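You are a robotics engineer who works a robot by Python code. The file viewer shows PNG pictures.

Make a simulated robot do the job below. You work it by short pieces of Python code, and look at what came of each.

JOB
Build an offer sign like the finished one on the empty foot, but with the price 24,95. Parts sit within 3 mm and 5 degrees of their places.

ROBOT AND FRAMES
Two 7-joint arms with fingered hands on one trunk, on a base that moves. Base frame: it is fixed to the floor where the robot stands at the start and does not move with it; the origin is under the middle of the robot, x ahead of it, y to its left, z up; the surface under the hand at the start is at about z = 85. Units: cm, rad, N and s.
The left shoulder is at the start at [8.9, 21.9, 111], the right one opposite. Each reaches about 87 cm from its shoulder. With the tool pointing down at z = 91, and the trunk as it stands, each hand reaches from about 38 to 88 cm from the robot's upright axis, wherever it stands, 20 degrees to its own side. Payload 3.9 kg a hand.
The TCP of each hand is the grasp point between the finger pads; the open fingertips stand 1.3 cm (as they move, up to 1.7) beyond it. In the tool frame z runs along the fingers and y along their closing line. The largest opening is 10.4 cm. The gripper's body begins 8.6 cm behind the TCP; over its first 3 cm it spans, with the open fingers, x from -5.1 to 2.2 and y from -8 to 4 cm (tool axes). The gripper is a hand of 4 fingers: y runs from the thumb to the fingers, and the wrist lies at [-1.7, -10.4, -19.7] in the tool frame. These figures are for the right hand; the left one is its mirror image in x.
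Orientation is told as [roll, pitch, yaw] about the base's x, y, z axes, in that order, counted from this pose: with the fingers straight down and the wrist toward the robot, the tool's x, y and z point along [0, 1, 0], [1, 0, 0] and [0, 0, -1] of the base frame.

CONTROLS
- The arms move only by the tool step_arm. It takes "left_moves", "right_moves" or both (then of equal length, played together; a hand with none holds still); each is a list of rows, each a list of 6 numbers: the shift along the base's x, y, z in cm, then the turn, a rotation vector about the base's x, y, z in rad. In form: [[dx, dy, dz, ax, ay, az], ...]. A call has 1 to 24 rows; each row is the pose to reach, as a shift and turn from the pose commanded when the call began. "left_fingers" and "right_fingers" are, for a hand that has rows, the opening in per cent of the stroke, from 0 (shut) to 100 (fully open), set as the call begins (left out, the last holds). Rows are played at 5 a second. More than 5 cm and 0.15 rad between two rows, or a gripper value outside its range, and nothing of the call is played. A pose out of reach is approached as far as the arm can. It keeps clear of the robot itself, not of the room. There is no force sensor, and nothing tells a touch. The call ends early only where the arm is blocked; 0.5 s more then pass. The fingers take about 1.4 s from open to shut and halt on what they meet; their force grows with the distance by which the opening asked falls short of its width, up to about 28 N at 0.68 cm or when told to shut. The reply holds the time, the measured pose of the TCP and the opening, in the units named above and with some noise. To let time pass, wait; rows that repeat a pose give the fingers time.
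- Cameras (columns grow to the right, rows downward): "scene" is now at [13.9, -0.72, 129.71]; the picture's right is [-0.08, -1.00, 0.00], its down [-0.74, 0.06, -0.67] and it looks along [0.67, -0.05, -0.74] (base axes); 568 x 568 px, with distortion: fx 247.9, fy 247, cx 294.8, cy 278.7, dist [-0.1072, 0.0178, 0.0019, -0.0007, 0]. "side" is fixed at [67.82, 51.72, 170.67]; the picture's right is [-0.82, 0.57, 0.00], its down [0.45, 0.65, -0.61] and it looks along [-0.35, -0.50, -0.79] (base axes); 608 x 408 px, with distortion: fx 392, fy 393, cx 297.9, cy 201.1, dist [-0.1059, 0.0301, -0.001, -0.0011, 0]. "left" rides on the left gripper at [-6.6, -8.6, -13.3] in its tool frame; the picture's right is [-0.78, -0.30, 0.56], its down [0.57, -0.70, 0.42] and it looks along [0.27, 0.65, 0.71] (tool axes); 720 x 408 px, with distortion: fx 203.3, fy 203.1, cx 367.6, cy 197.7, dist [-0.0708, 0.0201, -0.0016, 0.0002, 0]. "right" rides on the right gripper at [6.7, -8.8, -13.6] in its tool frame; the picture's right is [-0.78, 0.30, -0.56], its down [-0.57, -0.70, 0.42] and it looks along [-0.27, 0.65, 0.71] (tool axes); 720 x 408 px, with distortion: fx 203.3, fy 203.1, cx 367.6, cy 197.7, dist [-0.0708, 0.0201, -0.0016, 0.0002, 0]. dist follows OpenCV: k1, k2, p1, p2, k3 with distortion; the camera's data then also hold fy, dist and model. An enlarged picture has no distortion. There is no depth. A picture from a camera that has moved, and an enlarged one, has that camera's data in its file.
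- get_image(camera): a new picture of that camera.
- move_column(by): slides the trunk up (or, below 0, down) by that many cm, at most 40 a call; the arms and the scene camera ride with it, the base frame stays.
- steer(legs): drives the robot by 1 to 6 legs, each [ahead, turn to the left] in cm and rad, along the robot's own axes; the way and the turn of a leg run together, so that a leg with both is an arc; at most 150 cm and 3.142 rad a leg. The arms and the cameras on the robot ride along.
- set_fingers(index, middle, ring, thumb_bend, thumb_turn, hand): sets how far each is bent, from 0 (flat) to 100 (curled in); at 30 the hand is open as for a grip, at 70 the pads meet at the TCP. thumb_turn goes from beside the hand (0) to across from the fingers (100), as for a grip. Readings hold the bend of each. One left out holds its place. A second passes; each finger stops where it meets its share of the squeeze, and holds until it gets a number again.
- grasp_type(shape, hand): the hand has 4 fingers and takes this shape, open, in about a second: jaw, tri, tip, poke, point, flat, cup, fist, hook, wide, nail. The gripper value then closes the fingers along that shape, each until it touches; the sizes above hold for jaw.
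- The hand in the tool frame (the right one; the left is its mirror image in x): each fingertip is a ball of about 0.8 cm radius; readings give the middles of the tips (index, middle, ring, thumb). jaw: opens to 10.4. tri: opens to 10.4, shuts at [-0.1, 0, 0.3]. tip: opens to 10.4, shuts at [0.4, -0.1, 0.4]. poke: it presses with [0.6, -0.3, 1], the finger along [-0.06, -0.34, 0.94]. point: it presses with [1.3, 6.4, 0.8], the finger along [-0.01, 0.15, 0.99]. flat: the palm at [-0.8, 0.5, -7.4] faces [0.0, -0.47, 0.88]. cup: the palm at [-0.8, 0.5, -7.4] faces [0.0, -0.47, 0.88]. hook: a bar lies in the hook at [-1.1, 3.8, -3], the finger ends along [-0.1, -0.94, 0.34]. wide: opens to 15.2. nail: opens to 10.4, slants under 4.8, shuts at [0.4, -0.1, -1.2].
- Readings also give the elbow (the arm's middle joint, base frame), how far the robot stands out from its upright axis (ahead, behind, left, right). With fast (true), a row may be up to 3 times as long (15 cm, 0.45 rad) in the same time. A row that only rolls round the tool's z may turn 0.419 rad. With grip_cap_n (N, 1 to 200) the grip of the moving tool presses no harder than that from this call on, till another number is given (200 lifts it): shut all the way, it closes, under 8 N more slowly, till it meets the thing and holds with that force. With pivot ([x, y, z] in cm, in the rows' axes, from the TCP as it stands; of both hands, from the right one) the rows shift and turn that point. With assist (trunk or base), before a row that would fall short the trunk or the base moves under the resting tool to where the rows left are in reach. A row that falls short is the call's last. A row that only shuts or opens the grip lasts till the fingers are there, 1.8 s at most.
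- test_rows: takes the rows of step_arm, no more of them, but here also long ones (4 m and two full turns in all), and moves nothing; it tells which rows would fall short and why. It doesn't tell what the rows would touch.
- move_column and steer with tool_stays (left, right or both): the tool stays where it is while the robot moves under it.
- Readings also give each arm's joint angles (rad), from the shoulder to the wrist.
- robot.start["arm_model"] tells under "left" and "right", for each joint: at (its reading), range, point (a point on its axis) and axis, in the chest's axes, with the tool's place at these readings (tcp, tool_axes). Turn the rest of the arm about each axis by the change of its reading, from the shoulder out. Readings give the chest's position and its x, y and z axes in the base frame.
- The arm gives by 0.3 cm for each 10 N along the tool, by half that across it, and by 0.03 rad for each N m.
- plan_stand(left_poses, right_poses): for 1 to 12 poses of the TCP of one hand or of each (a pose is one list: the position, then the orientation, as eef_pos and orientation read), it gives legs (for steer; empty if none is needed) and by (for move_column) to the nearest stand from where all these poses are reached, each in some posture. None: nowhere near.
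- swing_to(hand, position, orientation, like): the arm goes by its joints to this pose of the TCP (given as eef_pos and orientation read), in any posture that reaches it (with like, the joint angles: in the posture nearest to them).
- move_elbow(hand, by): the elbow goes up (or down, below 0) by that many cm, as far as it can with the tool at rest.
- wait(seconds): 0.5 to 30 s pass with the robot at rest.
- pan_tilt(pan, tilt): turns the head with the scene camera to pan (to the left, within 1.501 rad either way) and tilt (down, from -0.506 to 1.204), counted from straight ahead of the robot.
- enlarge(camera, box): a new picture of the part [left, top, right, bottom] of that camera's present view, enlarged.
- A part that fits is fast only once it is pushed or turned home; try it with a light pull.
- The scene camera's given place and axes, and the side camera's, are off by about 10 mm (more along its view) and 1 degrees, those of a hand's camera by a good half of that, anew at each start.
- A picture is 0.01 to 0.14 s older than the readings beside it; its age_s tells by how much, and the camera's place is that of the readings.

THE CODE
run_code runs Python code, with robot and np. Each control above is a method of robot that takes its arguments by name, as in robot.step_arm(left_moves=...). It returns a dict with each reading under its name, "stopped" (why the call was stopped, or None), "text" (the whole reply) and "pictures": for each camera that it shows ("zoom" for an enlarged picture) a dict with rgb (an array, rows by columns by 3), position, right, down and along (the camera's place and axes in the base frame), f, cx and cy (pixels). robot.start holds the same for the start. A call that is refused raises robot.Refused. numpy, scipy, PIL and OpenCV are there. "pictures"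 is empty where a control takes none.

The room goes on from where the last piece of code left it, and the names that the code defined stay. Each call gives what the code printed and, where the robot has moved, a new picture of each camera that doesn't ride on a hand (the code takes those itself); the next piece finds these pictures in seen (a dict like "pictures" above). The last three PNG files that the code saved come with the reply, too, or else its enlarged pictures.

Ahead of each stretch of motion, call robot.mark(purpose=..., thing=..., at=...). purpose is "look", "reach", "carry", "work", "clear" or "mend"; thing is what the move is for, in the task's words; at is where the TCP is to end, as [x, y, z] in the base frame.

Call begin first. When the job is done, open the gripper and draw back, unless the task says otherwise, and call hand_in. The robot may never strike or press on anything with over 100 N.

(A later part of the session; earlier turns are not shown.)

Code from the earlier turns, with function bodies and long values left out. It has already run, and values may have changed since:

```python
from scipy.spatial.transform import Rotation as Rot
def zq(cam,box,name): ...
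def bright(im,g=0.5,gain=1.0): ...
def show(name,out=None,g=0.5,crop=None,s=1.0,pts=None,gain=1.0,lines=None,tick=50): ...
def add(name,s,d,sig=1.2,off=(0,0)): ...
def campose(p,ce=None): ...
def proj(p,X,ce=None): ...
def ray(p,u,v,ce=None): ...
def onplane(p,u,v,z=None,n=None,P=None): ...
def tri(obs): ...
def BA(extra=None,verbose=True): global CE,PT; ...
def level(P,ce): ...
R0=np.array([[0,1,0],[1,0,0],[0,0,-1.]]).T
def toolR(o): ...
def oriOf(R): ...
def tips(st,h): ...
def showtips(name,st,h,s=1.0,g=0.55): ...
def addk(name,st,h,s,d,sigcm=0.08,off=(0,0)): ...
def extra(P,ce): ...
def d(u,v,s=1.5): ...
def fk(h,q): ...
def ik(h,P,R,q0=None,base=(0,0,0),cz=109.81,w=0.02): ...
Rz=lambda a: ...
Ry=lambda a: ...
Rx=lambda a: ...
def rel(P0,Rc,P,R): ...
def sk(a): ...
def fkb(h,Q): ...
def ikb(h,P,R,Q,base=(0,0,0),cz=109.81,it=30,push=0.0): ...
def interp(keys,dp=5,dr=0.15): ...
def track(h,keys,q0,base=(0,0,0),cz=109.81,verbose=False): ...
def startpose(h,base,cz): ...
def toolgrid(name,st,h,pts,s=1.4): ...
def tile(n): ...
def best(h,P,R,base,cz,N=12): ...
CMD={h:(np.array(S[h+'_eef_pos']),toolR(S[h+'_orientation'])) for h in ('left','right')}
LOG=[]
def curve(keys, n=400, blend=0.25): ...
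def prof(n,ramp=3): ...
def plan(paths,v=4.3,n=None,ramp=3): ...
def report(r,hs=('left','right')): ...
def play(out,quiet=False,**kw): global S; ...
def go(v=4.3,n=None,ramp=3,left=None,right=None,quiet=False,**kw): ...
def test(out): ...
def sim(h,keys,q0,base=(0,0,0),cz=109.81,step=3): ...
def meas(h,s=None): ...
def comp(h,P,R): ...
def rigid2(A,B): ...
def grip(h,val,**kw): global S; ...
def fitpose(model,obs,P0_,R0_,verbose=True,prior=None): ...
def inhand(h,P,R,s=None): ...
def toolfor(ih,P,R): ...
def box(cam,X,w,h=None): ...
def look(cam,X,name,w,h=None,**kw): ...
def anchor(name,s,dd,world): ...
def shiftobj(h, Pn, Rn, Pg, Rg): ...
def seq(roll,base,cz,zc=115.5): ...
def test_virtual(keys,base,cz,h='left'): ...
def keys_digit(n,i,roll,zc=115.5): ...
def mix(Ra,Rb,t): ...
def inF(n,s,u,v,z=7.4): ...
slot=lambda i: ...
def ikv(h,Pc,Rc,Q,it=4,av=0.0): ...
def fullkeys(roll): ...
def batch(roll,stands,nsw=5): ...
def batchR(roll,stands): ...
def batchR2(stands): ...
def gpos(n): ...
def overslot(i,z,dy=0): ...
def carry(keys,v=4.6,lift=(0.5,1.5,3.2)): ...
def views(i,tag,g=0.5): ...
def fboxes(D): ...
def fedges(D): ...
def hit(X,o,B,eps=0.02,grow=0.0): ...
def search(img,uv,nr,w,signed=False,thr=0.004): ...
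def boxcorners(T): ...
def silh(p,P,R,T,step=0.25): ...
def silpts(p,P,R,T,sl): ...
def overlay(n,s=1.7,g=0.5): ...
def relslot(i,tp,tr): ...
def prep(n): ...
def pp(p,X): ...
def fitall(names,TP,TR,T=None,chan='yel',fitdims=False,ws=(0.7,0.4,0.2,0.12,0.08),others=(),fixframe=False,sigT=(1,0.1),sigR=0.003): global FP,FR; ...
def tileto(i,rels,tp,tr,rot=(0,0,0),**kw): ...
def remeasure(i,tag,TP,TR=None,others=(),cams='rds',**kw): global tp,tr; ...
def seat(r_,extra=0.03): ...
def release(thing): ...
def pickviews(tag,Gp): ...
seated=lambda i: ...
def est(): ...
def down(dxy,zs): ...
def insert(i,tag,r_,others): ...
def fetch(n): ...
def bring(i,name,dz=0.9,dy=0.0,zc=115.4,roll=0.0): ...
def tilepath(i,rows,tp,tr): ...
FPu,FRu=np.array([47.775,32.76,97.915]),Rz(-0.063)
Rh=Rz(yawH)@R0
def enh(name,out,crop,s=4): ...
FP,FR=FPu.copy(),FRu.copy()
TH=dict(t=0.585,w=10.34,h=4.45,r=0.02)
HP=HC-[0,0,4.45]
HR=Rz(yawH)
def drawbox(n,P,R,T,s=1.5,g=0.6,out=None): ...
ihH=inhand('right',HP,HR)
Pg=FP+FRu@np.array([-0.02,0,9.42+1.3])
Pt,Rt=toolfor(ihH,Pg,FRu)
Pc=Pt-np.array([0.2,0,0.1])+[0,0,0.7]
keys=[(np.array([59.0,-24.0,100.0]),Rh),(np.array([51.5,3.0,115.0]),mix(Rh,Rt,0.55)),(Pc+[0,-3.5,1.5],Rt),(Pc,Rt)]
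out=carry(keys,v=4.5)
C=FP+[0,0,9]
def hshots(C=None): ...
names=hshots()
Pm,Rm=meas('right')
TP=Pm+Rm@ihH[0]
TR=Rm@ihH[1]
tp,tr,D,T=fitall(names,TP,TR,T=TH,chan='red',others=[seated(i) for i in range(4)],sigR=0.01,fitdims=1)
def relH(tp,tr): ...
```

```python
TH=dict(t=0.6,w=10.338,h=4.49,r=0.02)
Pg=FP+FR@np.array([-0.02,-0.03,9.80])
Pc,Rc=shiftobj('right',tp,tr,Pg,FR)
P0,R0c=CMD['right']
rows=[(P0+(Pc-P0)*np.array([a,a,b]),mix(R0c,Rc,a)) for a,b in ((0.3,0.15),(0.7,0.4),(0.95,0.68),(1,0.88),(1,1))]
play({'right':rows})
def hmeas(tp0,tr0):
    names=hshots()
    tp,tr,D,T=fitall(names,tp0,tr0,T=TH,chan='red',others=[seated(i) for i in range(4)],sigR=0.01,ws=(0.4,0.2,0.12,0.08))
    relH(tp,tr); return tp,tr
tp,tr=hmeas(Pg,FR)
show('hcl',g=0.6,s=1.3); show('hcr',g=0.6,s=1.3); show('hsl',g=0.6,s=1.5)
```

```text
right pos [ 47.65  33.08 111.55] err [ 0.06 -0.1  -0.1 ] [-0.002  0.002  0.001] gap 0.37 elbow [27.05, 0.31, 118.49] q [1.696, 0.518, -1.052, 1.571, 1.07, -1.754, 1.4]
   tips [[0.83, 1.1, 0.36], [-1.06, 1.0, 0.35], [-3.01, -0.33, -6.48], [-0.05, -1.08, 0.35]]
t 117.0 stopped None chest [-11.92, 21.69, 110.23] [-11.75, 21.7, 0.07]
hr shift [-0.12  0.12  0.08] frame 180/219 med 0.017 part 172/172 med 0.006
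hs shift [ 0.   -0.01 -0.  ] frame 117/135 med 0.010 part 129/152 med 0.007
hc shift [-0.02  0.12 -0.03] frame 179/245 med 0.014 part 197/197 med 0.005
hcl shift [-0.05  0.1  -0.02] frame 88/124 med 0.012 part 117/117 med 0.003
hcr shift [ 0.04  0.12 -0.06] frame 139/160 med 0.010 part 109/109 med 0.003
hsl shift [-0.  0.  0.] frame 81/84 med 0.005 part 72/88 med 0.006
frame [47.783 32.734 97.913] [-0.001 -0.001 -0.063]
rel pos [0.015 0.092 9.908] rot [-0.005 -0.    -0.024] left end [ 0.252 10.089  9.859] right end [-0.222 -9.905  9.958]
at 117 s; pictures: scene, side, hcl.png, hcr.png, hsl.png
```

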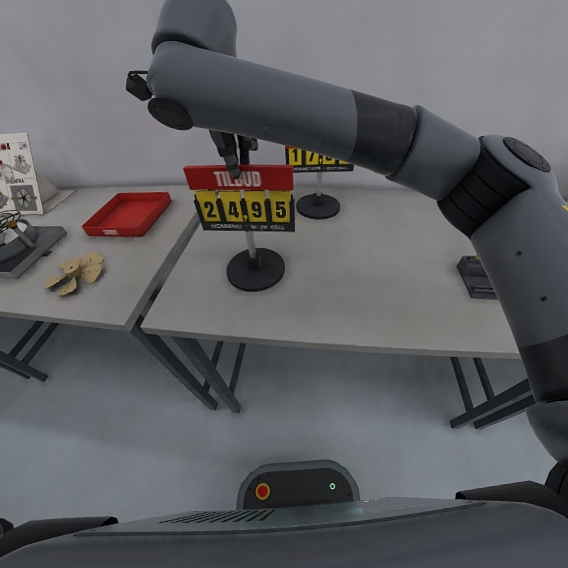

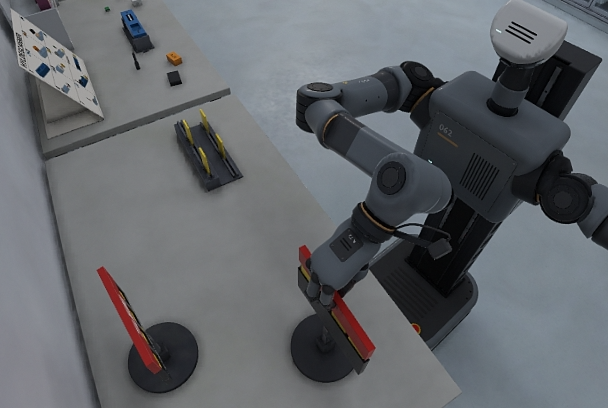

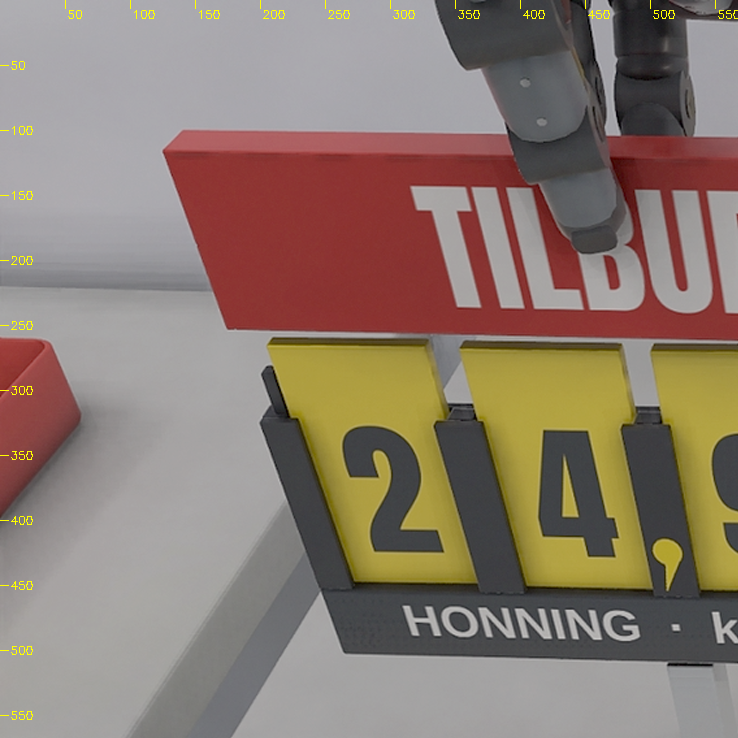

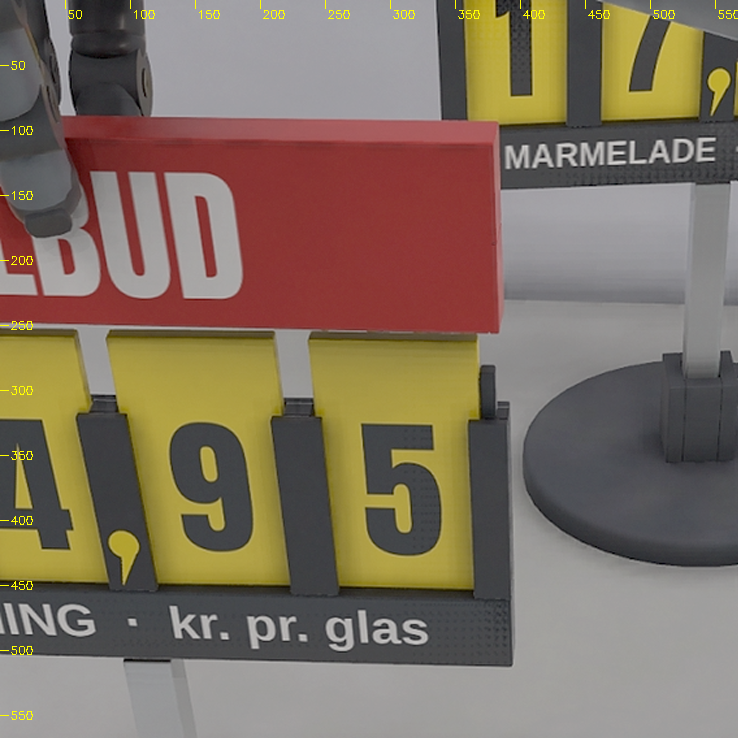

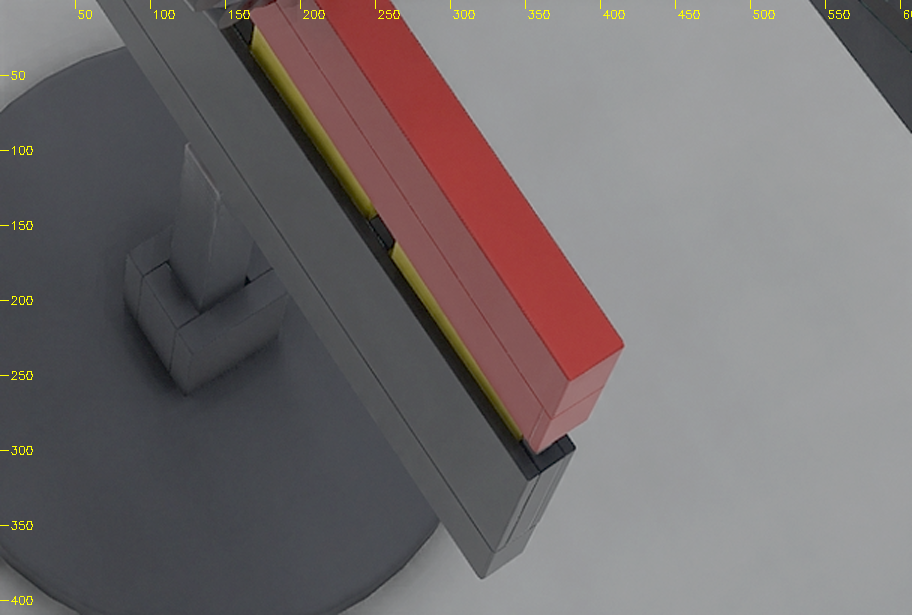

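```python
for k in range(2):
    tp,tr=hmeas(tp,tr)
    r=robot.get_image(camera='right'); print(r['time_s'],r['right_eef_pos'],r['right_orientation'],r['right_fingertips'],r['right_bend'],r['right_finger_gap'])
```

```text
hr shift [-0.12  0.12  0.08] frame 179/219 med 0.018 part 172/172 med 0.006
hs shift [ 0.   -0.01 -0.  ] frame 117/135 med 0.010 part 123/151 med 0.008
hc shift [-0.02  0.12 -0.03] frame 181/246 med 0.015 part 197/197 med 0.005
hcl shift [-0.05  0.1  -0.02] frame 86/120 med 0.011 part 117/117 med 0.003
hcr shift [ 0.04  0.12 -0.06] frame 140/160 med 0.010 part 109/109 med 0.003
hsl shift [-0.  0.  0.] frame 81/84 med 0.005 part 72/88 med 0.005
frame [47.783 32.734 97.913] [-0.001 -0.001 -0.063]
rel pos [0.015 0.093 9.907] rot [-0.005 -0.    -0.024] left end [ 0.251 10.09   9.858] right end [-0.222 -9.905  9.957]
Traceback (most recent call last):
  File "code96", line 3, in <module>
    r=robot.get_image(camera='right'); print(r['time_s'],r['right_eef_pos'],r['right_orientation'],r['right_fingertips'],r['right_bend'],r['right_finger_gap'])
                                             ~^^^^^^^^^^
KeyError: 'time_s'
at 117 s; pictures: 468_zoom.png, 470_zoom.png, 472_zoom.png
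```

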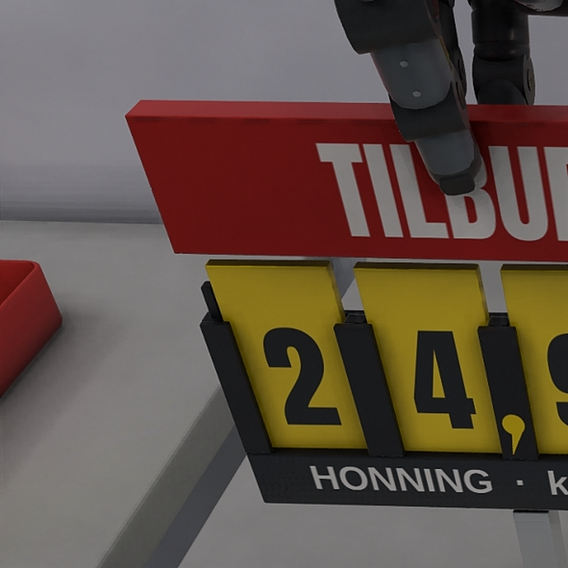

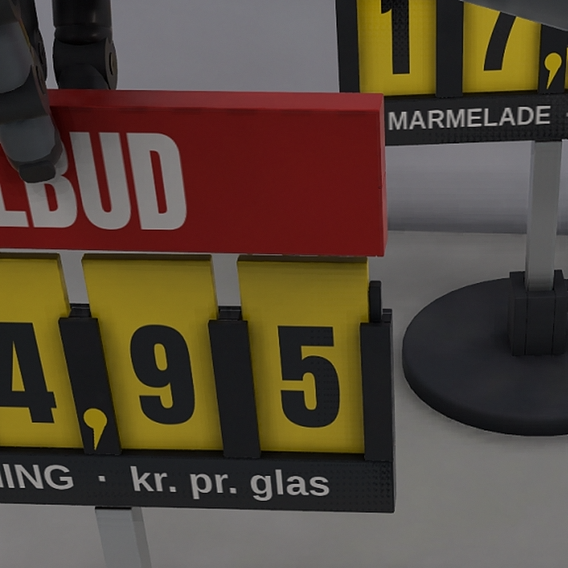

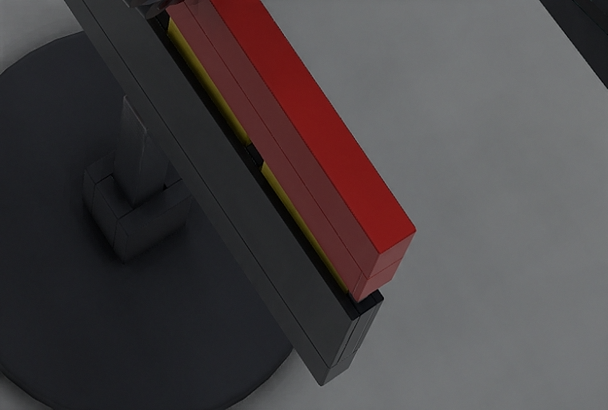

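```python
Pg=FP+FR@np.array([-0.02,0.0,9.62])
Pc,Rc=shiftobj('right',tp,tr,Pg,FR)
P0,R0c=CMD['right']
rows=[(P0+(Pc-P0)*np.array([a,a,b]),mix(R0c,Rc,a)) for a,b in ((0.4,0.3),(0.8,0.7),(1,1))]
play({'right':rows})
tp,tr=hmeas(Pg,FR)
show('hr',g=0.6,s=1.3); show('hsl',g=0.6,s=1.5)
```

```text
right pos [ 47.83  32.97 111.34] err [ 0.29 -0.1  -0.02] [-0.001  0.001 -0.   ] gap 0.37 elbow [27.0, 0.19, 118.48] q [1.684, 0.539, -1.059, 1.595, 1.075, -1.726, 1.393]
   tips [[0.83, 1.1, 0.36], [-1.06, 1.0, 0.35], [-3.01, -0.33, -6.48], [-0.05, -1.08, 0.35]]
t 117.7 stopped None chest [-11.96, 21.68, 110.31] [-11.75, 21.7, 0.07]
hr shift [-0.12  0.14  0.11] frame 175/217 med 0.018 part 174/174 med 0.009
hs shift [ 0.   -0.01 -0.01] frame 110/128 med 0.010 part 145/152 med 0.006
hc shift [-0.02  0.12 -0.02] frame 185/249 med 0.012 part 197/197 med 0.004
hcl shift [-0.08  0.08 -0.  ] frame 87/128 med 0.015 part 118/118 med 0.003
hcr shift [ 0.    0.11 -0.04] frame 140/164 med 0.010 part 109/109 med 0.003
hsl shift [0. 0. 0.] frame 81/83 med 0.006 part 89/89 med 0.004
frame [47.78  32.733 97.909] [-0.001 -0.001 -0.063]
rel pos [ 0.09 -0.01  9.59] rot [ 0.002  0.    -0.002] left end [0.105 9.99  9.608] right end [  0.074 -10.01    9.573]
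at 118 s; pictures: scene, side, hr.png, hsl.png
```

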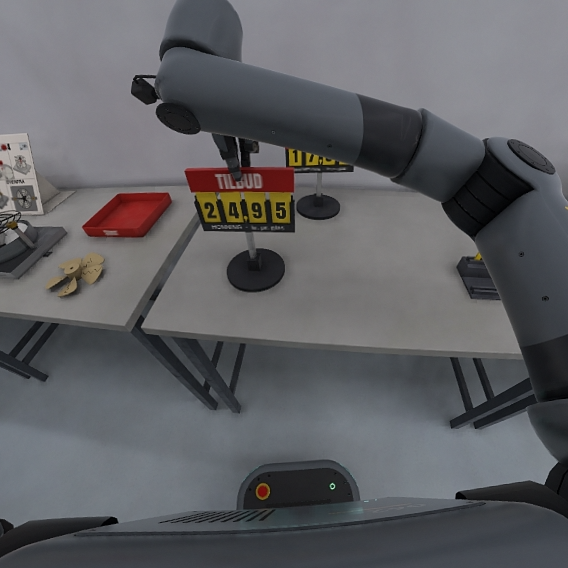

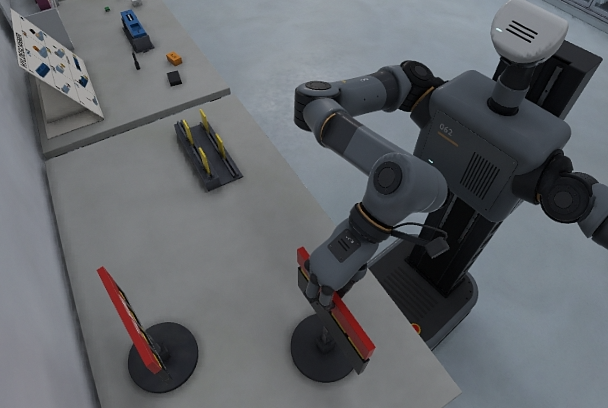

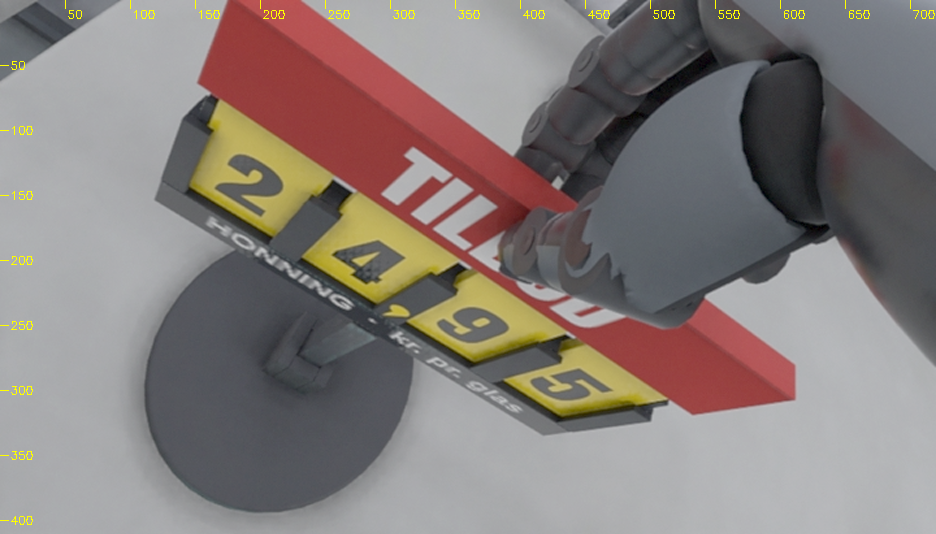

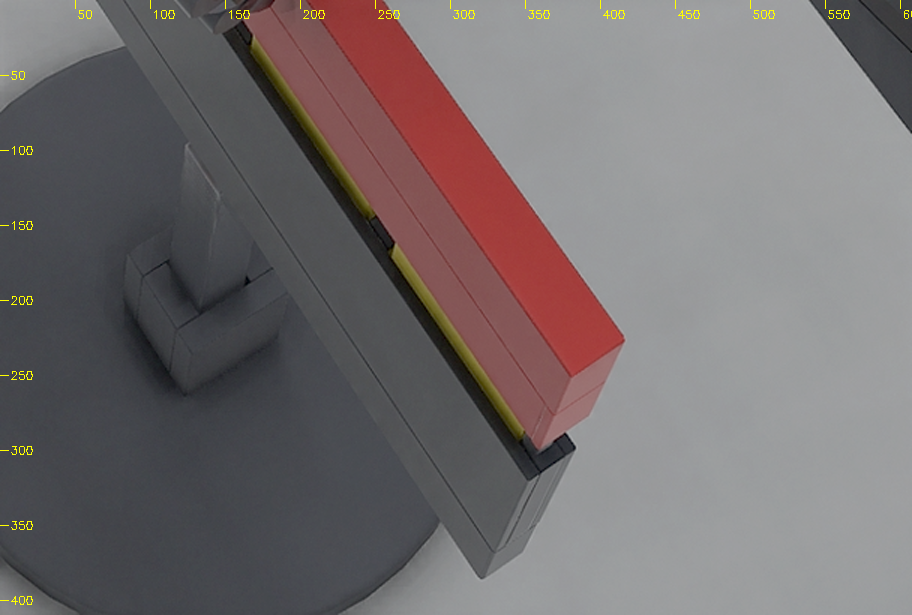

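```python
P0,R0c=CMD['right']
Pg=FP+FR@np.array([-0.02,0.0,9.53])
Pc,Rc=shiftobj('right',tp,tr,Pg,FR)
play({'right':[(P0+(Pc-P0)*a,mix(R0c,Rc,a)) for a in (0.6,1)]})
tp,tr=hmeas(Pg,FR)
show('hr',g=0.6,s=1.3)
```

```text
right pos [ 47.49  33.02 111.31] err [ 0.06 -0.07  0.01] [ 0.     0.001 -0.002] gap 0.37 elbow [27.0, 0.19, 118.48] q [1.686, 0.538, -1.058, 1.599, 1.073, -1.73, 1.396]
   tips [[0.83, 1.1, 0.36], [-1.06, 1.0, 0.35], [-3.01, -0.33, -6.48], [-0.05, -1.08, 0.35]]
t 118.3 stopped None chest [-11.97, 21.67, 110.31] [-11.75, 21.7, 0.07]
hr shift [0.04 0.11 0.13] frame 172/210 med 0.018 part 174/174 med 0.010
hs shift [ 0.   -0.01 -0.  ] frame 114/134 med 0.009 part 145/151 med 0.006
hc shift [-0.02  0.11 -0.02] frame 185/249 med 0.013 part 197/197 med 0.005
hcl shift [-0.08  0.07  0.  ] frame 87/125 med 0.018 part 119/119 med 0.003
hcr shift [-0.01  0.1  -0.03] frame 140/164 med 0.011 part 109/109 med 0.003
hsl shift [-0.  0.  0.] frame 81/85 med 0.006 part 88/88 med 0.003
frame [47.786 32.734 97.908] [-0.001 -0.002 -0.062]
rel pos [-0.12   0.092  9.583] rot [ 0.002  0.001 -0.001] left end [-0.107 10.092  9.601] right end [-0.132 -9.908  9.564]
at 118 s; pictures: scene, side, hr.png
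```

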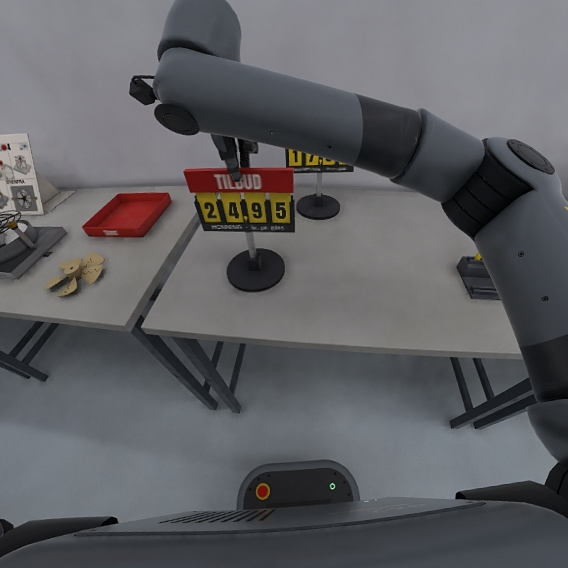

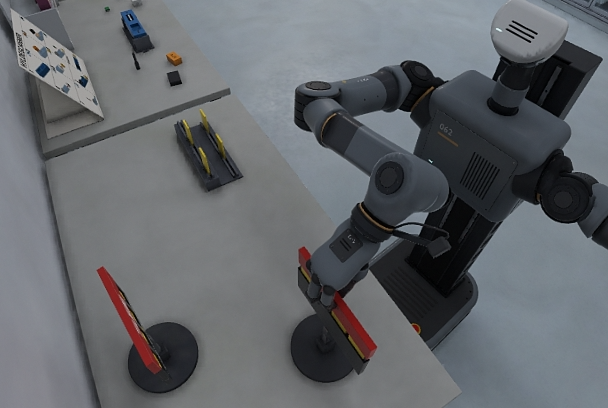

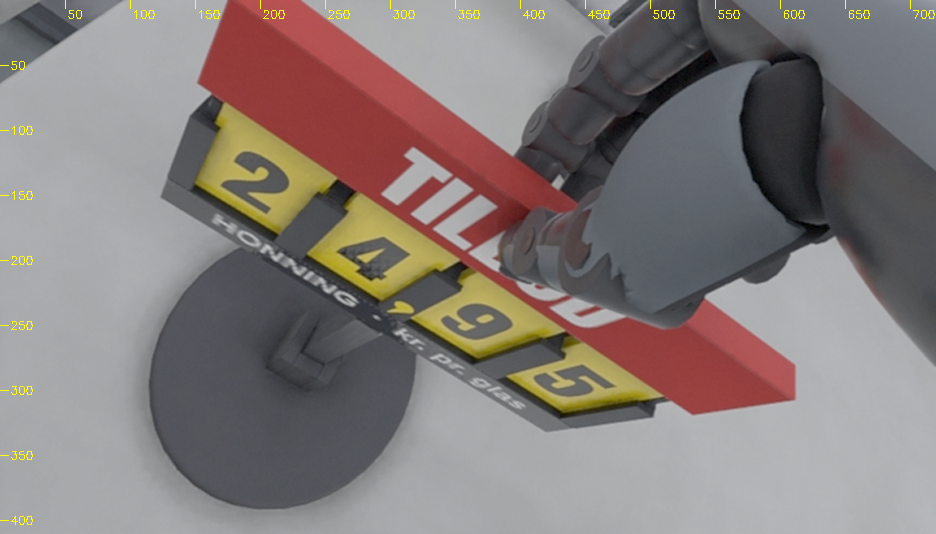

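```python
down((0.075,-0.05),(0.02,0.08,0.17,0.28,0.42,0.55))
tp,tr=hmeas(FP+FR@[-0.04,0.04,9.15],FR)
show('hc',g=0.6,s=1.3); show('hsl',g=0.6,s=1.5)
```

```text
right pos [ 47.59  33.04 110.79] err [0.08 0.   0.04] [ 0.     0.001 -0.002] gap 0.33 elbow [26.94, -0.27, 118.03] q [1.676, 0.539, -1.063, 1.607, 1.066, -1.724, 1.401]
   tips [[0.83, 1.1, 0.36], [-1.06, 1.0, 0.35], [-3.01, -0.33, -6.48], [-0.05, -1.08, 0.35]]
t 119.8 stopped None chest [-11.96, 21.66, 110.31] [-11.75, 21.7, 0.07]
hr shift [-0.18  0.18  0.01] frame 164/211 med 0.018 part 176/176 med 0.008
hs shift [ 0.   -0.01 -0.  ] frame 107/128 med 0.010 part 144/152 med 0.005
hc shift [-0.    0.11 -0.03] frame 181/247 med 0.015 part 197/197 med 0.003
hcl shift [-0.05  0.08 -0.02] frame 89/133 med 0.015 part 118/118 med 0.003
hcr shift [ 0.02  0.11 -0.05] frame 139/162 med 0.011 part 110/110 med 0.002
hsl shift [-0.  0.  0.] frame 79/82 med 0.007 part 89/89 med 0.004
frame [47.773 32.737 97.905] [-0.001 -0.001 -0.063]
rel pos [-0.082  0.024  9.058] rot [ 0.002 -0.003  0.   ] left end [-0.084 10.024  9.076] right end [-0.08  -9.976  9.039]
at 120 s; pictures: scene, side, hc.png, hsl.png
```

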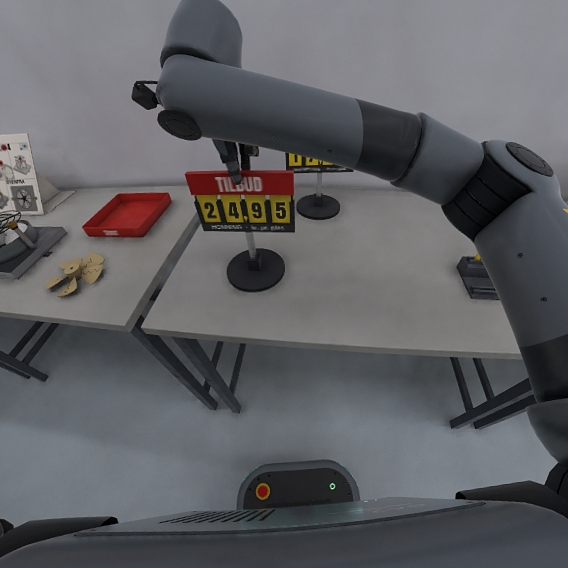

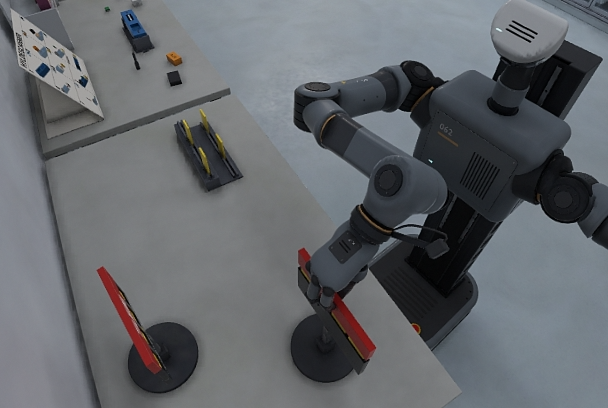

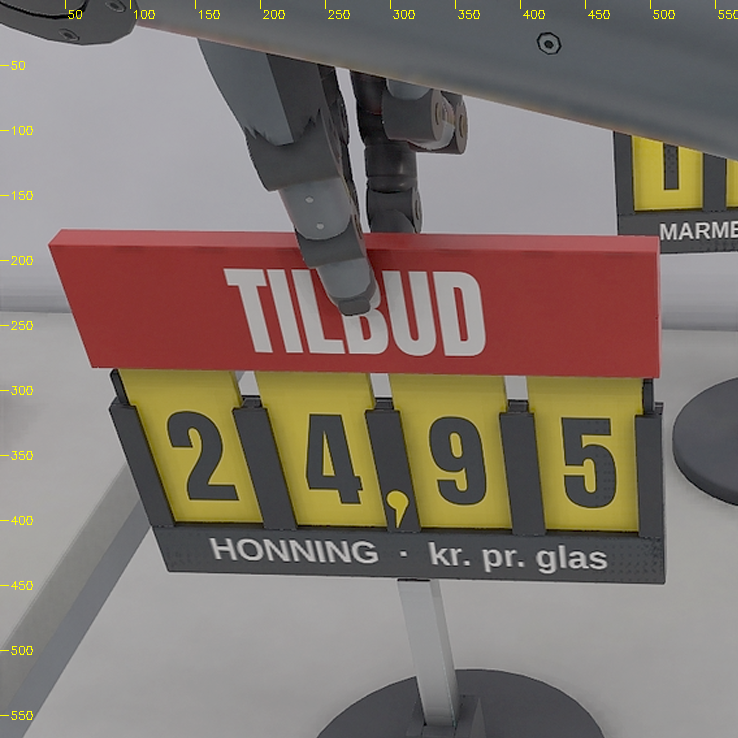

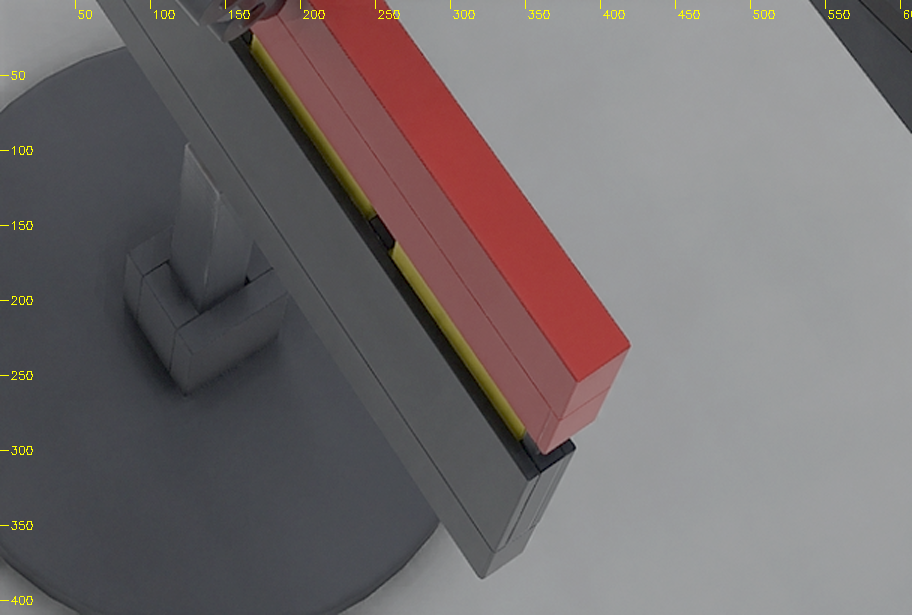

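```python
down((0.06,-0.025),(0.1,0.22,0.34,0.46,0.58,0.72,0.9))
tp,tr=hmeas(FP+FR@[-0.02,0.0,8.2],FR)
show('hc',g=0.6,s=1.3); show('hsl',g=0.6,s=1.5)
```

```text
right pos [ 47.6   33.05 109.85] err [0.03 0.04 0.  ] [ 0.     0.001 -0.002] gap 0.38 elbow [26.88, -0.34, 117.56] q [1.658, 0.539, -1.072, 1.62, 1.054, -1.717, 1.412]
   tips [[0.83, 1.1, 0.36], [-1.06, 1.0, 0.35], [-3.01, -0.33, -6.48], [-0.06, -1.19, 0.27]]
t 121.4 stopped None chest [-11.97, 21.67, 110.3] [-11.75, 21.7, 0.07]
hr shift [-0.15  0.19  0.01] frame 159/192 med 0.017 part 178/179 med 0.008
hs shift [ 0.01 -0.01  0.  ] frame 101/118 med 0.011 part 142/153 med 0.005
hc shift [ 0.01  0.11 -0.04] frame 183/237 med 0.012 part 197/197 med 0.004
hcl shift [-0.04  0.08 -0.02] frame 88/129 med 0.013 part 117/117 med 0.004
hcr shift [ 0.01  0.11 -0.05] frame 133/153 med 0.009 part 110/110 med 0.002
hsl shift [-0.  0.  0.] frame 72/75 med 0.008 part 91/92 med 0.002
frame [47.779 32.758 97.907] [-0.001 -0.001 -0.062]
rel pos [-0.053  0.057  8.071] rot [-0.004 -0.006 -0.003] left end [-0.023 10.057  8.032] right end [-0.082 -9.943  8.109]
at 121 s; pictures: scene, side, hc.png, hsl.png
```

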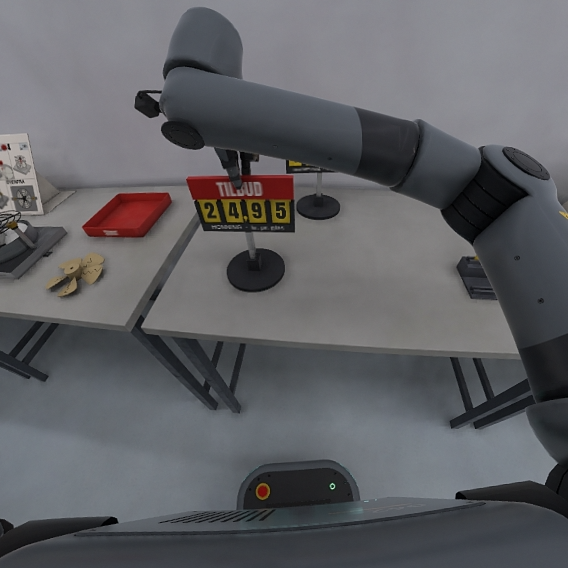

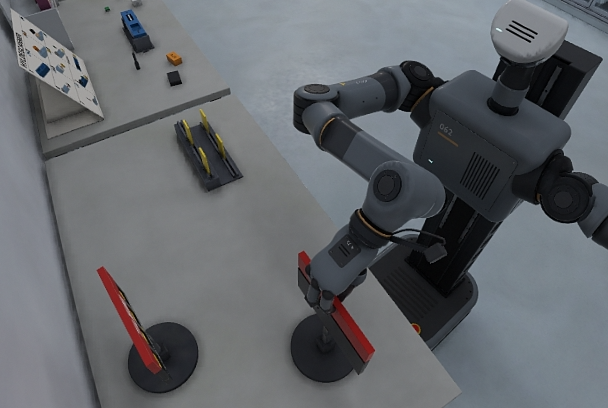

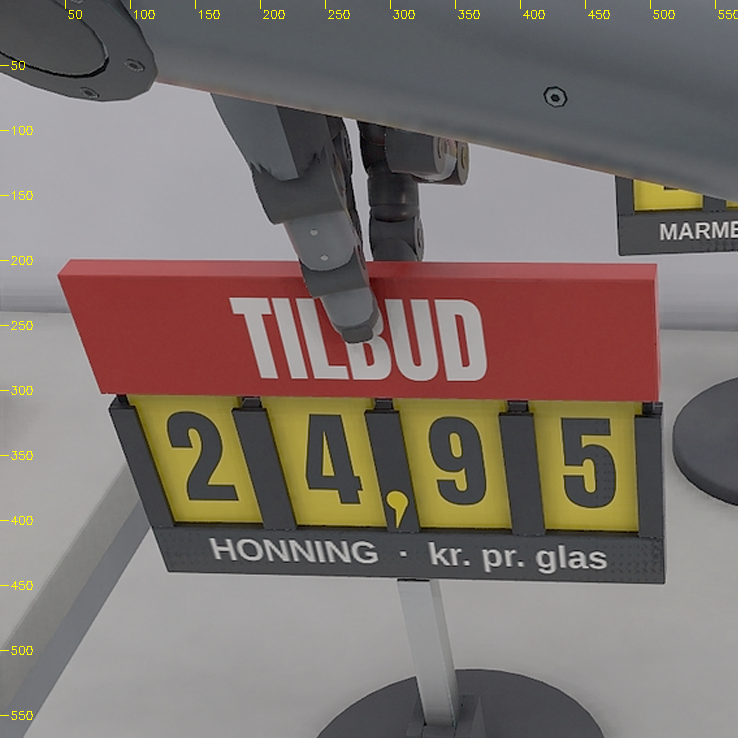

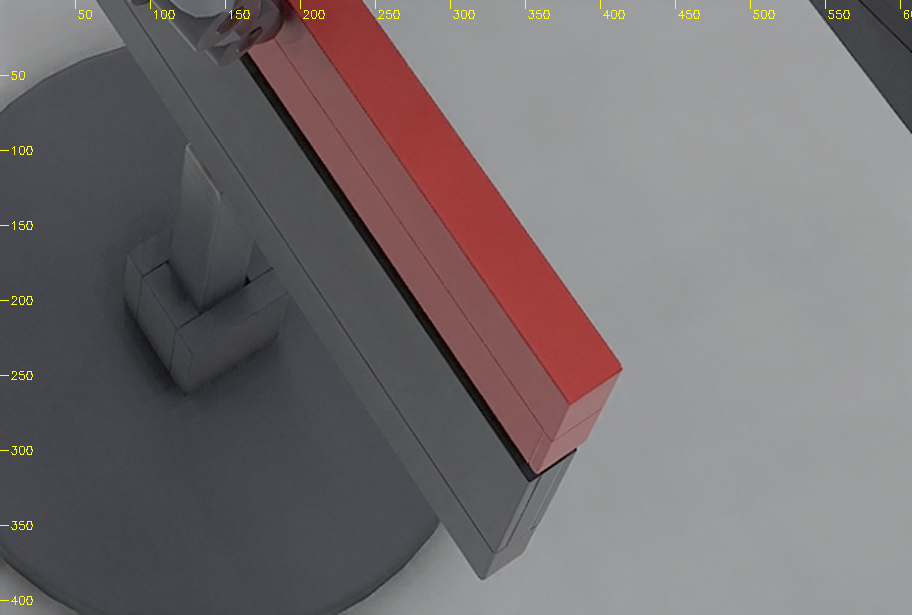

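```python
robot.mark(purpose='work',thing='header of the sign (TILBUD), pushed home on the frame',at=[47.6,33.0,109.1])
down((0.03,-0.04),(0.18,0.38,0.58,0.76,0.92,1.05,1.15))
tp,tr=hmeas(FP+FR@[-0.0,0.0,7.42],FR)
show('hc',g=0.6,s=1.3); show('hsl',g=0.6,s=1.5)
```

```text
right pos [ 47.65  32.88 109.14] err [ 0.06 -0.08  0.44] [ 0.002 -0.001 -0.004] gap 0.39 elbow [27.09, -0.37, 116.99] q [1.641, 0.545, -1.077, 1.634, 1.038, -1.709, 1.421]
   tips [[0.83, 1.1, 0.36], [-1.06, 1.0, 0.35], [-3.01, -0.33, -6.48], [-0.06, -1.19, 0.27]]
t 123.0 stopped None chest [-12.06, 21.75, 110.45] [-11.75, 21.7, 0.07]
hr shift [-0.1   0.07  0.09] frame 123/156 med 0.016 part 174/180 med 0.008
hs shift [ 0.   -0.01 -0.  ] frame 55/62 med 0.012 part 140/153 med 0.005
hc shift [-0.01  0.09 -0.03] frame 128/180 med 0.012 part 197/197 med 0.003
hcl shift [-0.07  0.06 -0.01] frame 56/97 med 0.019 part 115/115 med 0.003
hcr shift [-0.    0.08 -0.04] frame 95/119 med 0.009 part 112/112 med 0.002
hsl shift [-0.  0.  0.] frame 39/42 med 0.007 part 92/92 med 0.004
frame [47.76  32.726 97.904] [ 0.001  0.    -0.065]
rel pos [-0.015 -0.001  7.454] rot [ 0.001 -0.01  -0.008] left end [0.07  9.999 7.467] right end [ -0.099 -10.      7.44 ]
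at 123 s; pictures: scene, side, hc.png, hsl.png
```

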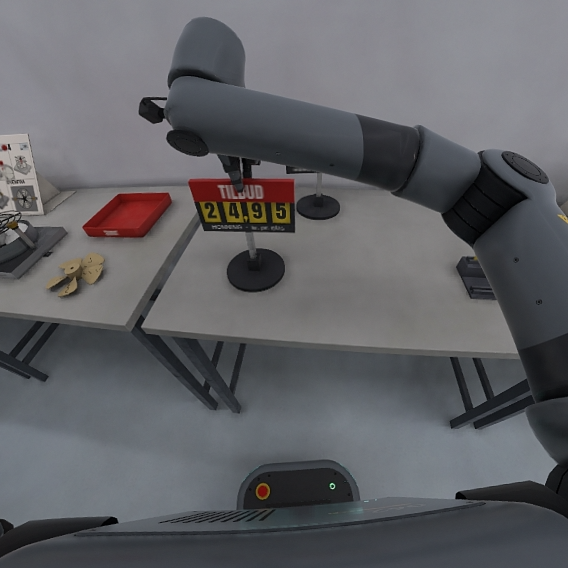

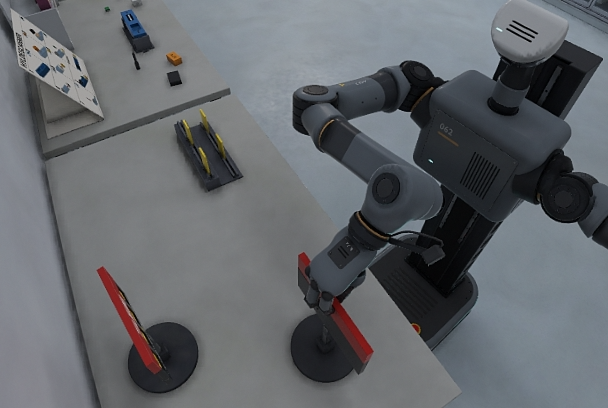

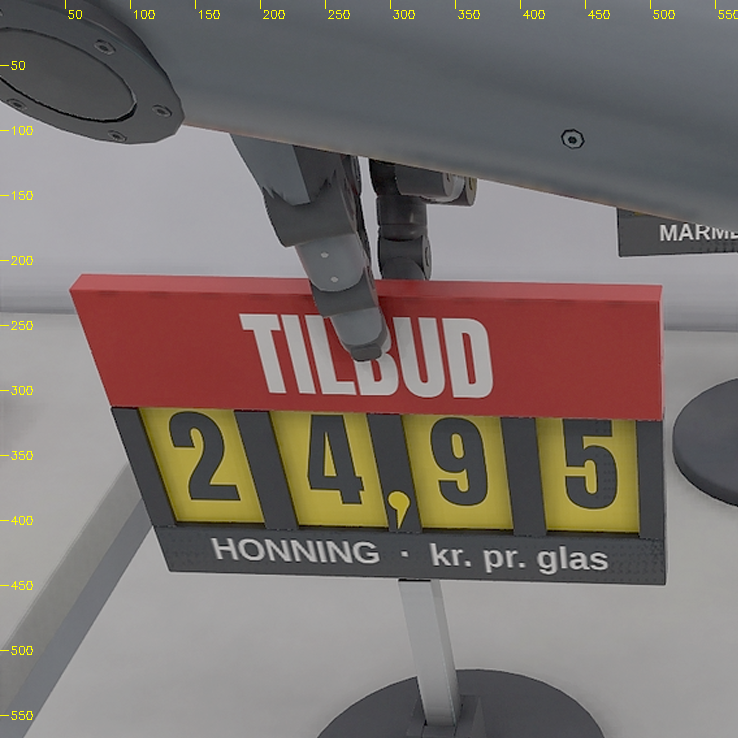

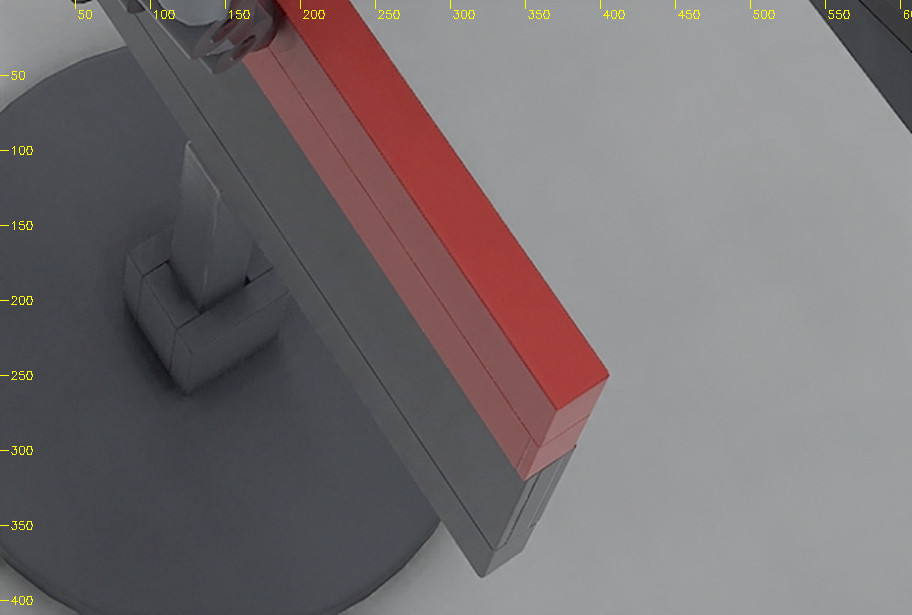

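```python
P0,R0c=CMD['right']
Pend=np.array([39.0,2.0,119.0]); Rend=Rz(0.069)@R0
robot.mark(purpose='clear',thing='header of the sign (TILBUD)',at=[float(x) for x in Pend])
down((0,0),(-0.2,-0.36))
grip('right',32)
out=carry([(CMD['right'][0]+[-0.5,-1.5,7.0],R0c),(Pend,Rend)],v=4.5,lift=(0.7,2.0,3.8))
test(out)
for P,R in out['right']: print(np.round(P,1))
look('scene',FP+[0,0,8],'hc',130,110,g=0.6,s=1.2)
```

```text
right pos [ 47.57  32.8  109.25] err [-0.02 -0.16  0.19] [ 0.002  0.002 -0.003] gap 0.39 elbow [27.31, -0.92, 117.36] q [1.641, 0.546, -1.073, 1.637, 1.042, -1.712, 1.419]
   tips [[0.83, 1.1, 0.36], [-1.06, 1.0, 0.35], [-3.01, -0.33, -6.48], [-0.06, -1.19, 0.27]]
t 123.7 stopped None chest [-12.01, 21.76, 110.43] [-11.75, 21.7, 0.07]
right pos [ 47.58  32.81 109.05] err [-0.01 -0.15 -0.01] [ 0.     0.002 -0.003] gap 3.41 elbow [27.31, -0.92, 117.36] q [1.641, 0.546, -1.075, 1.637, 1.042, -1.712, 1.419]
   tips [[0.96, 2.51, 0.44], [-1.09, 2.34, 0.44], [-3.03, -0.69, -5.43], [0.01, -2.59, 0.35]]
t 125.3 stopped None chest [-12.06, 21.79, 110.46] [-11.75, 21.7, 0.07]
13 rows; every row is in reach
right fingertips at the last pose, as now bent (base frame): [[41.5, 3.0, 118.6], [41.5, 1.0, 118.6], [38.6, -1.1, 124.4], [36.5, 1.8, 118.7]]
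[ 47.6  33.  109.8]
[ 47.6  33.  111.1]
[ 47.6  33.  112.9]
[ 47.2  31.7 115.3]
[ 46.2  28.1 116.4]
[ 45.   23.9 116.8]
[ 43.9  19.7 117.2]
[ 42.7  15.5 117.6]
[ 41.6  11.3 118.1]
[ 40.4   7.2 118.5]
[ 39.6   4.3 118.8]
[ 39.1   2.5 118.9]
[ 39.   2. 119.]
at 125 s; pictures: scene, side, hc.png
```

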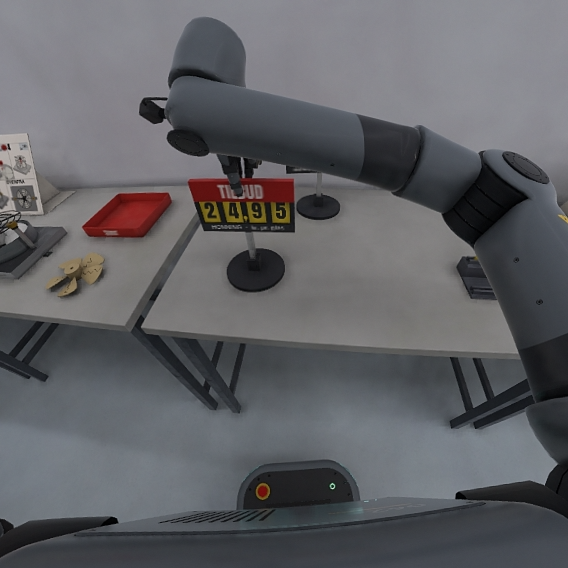

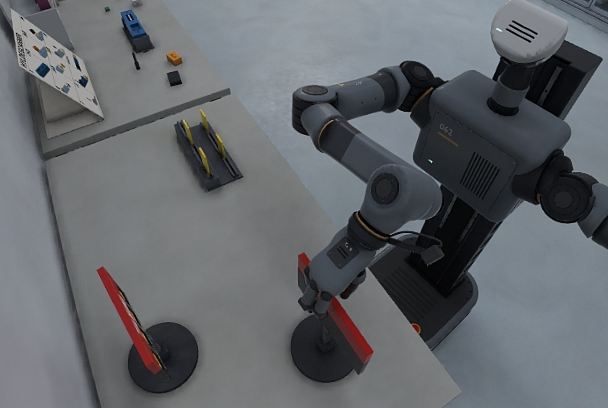

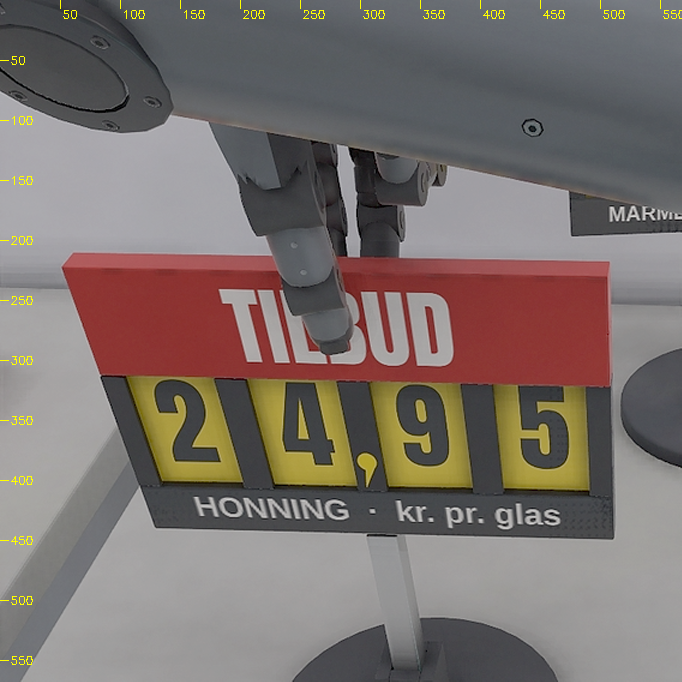

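```python
play(out,right_fingers=100)
tp,tr=hmeas(tp,tr)
look('scene',np.array([60,24,98.]),'both',220,200,g=0.6,s=1.5)
look('side',np.array([62,24,97.]),'boths',330,220,g=0.6,s=1.5)
show('hc',g=0.6,s=1.3)
```

```text
right pos [ 39.04   1.94 118.7 ] err [ 0.04 -0.06 -0.3 ] [ 0.001 -0.004 -0.003] gap 9.46 elbow [11.04, -24.81, 119.77] q [1.318, 1.564, -0.534, 2.173, 1.614, -1.651, 0.976]
   tips [[1.23, 5.84, 0.3], [-1.05, 6.06, 0.44], [-3.03, -0.69, -5.43], [0.0, -6.0, 0.14]]
t 128.4 stopped None chest [-12.04, 21.78, 110.5] [-11.75, 21.7, 0.07]
hr shift [-0.09  0.04 -0.04] frame 146/177 med 0.018 part 175/184 med 0.013
hs shift [ 0.01 -0.01 -0.  ] frame 48/63 med 0.016 part 201/206 med 0.004
hc shift [-0.02  0.12 -0.03] frame 129/180 med 0.014 part 206/206 med 0.003
hcl shift [-0.08  0.08 -0.01] frame 57/97 med 0.017 part 125/125 med 0.002
hcr shift [-0.06  0.1  -0.02] frame 99/118 med 0.010 part 118/118 med 0.002
hsl shift [-0.  0. -0.] frame 37/39 med 0.014 part 98/98 med 0.003
frame [47.788 32.74  97.9  ] [-0.001  0.003 -0.062]
rel pos [-0.024  0.007  7.453] rot [ 0.    -0.012 -0.01 ] left end [ 0.077 10.007  7.454] right end [-0.125 -9.992  7.453]
at 138 s; pictures: scene, side, both.png, boths.png, hc.png
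```

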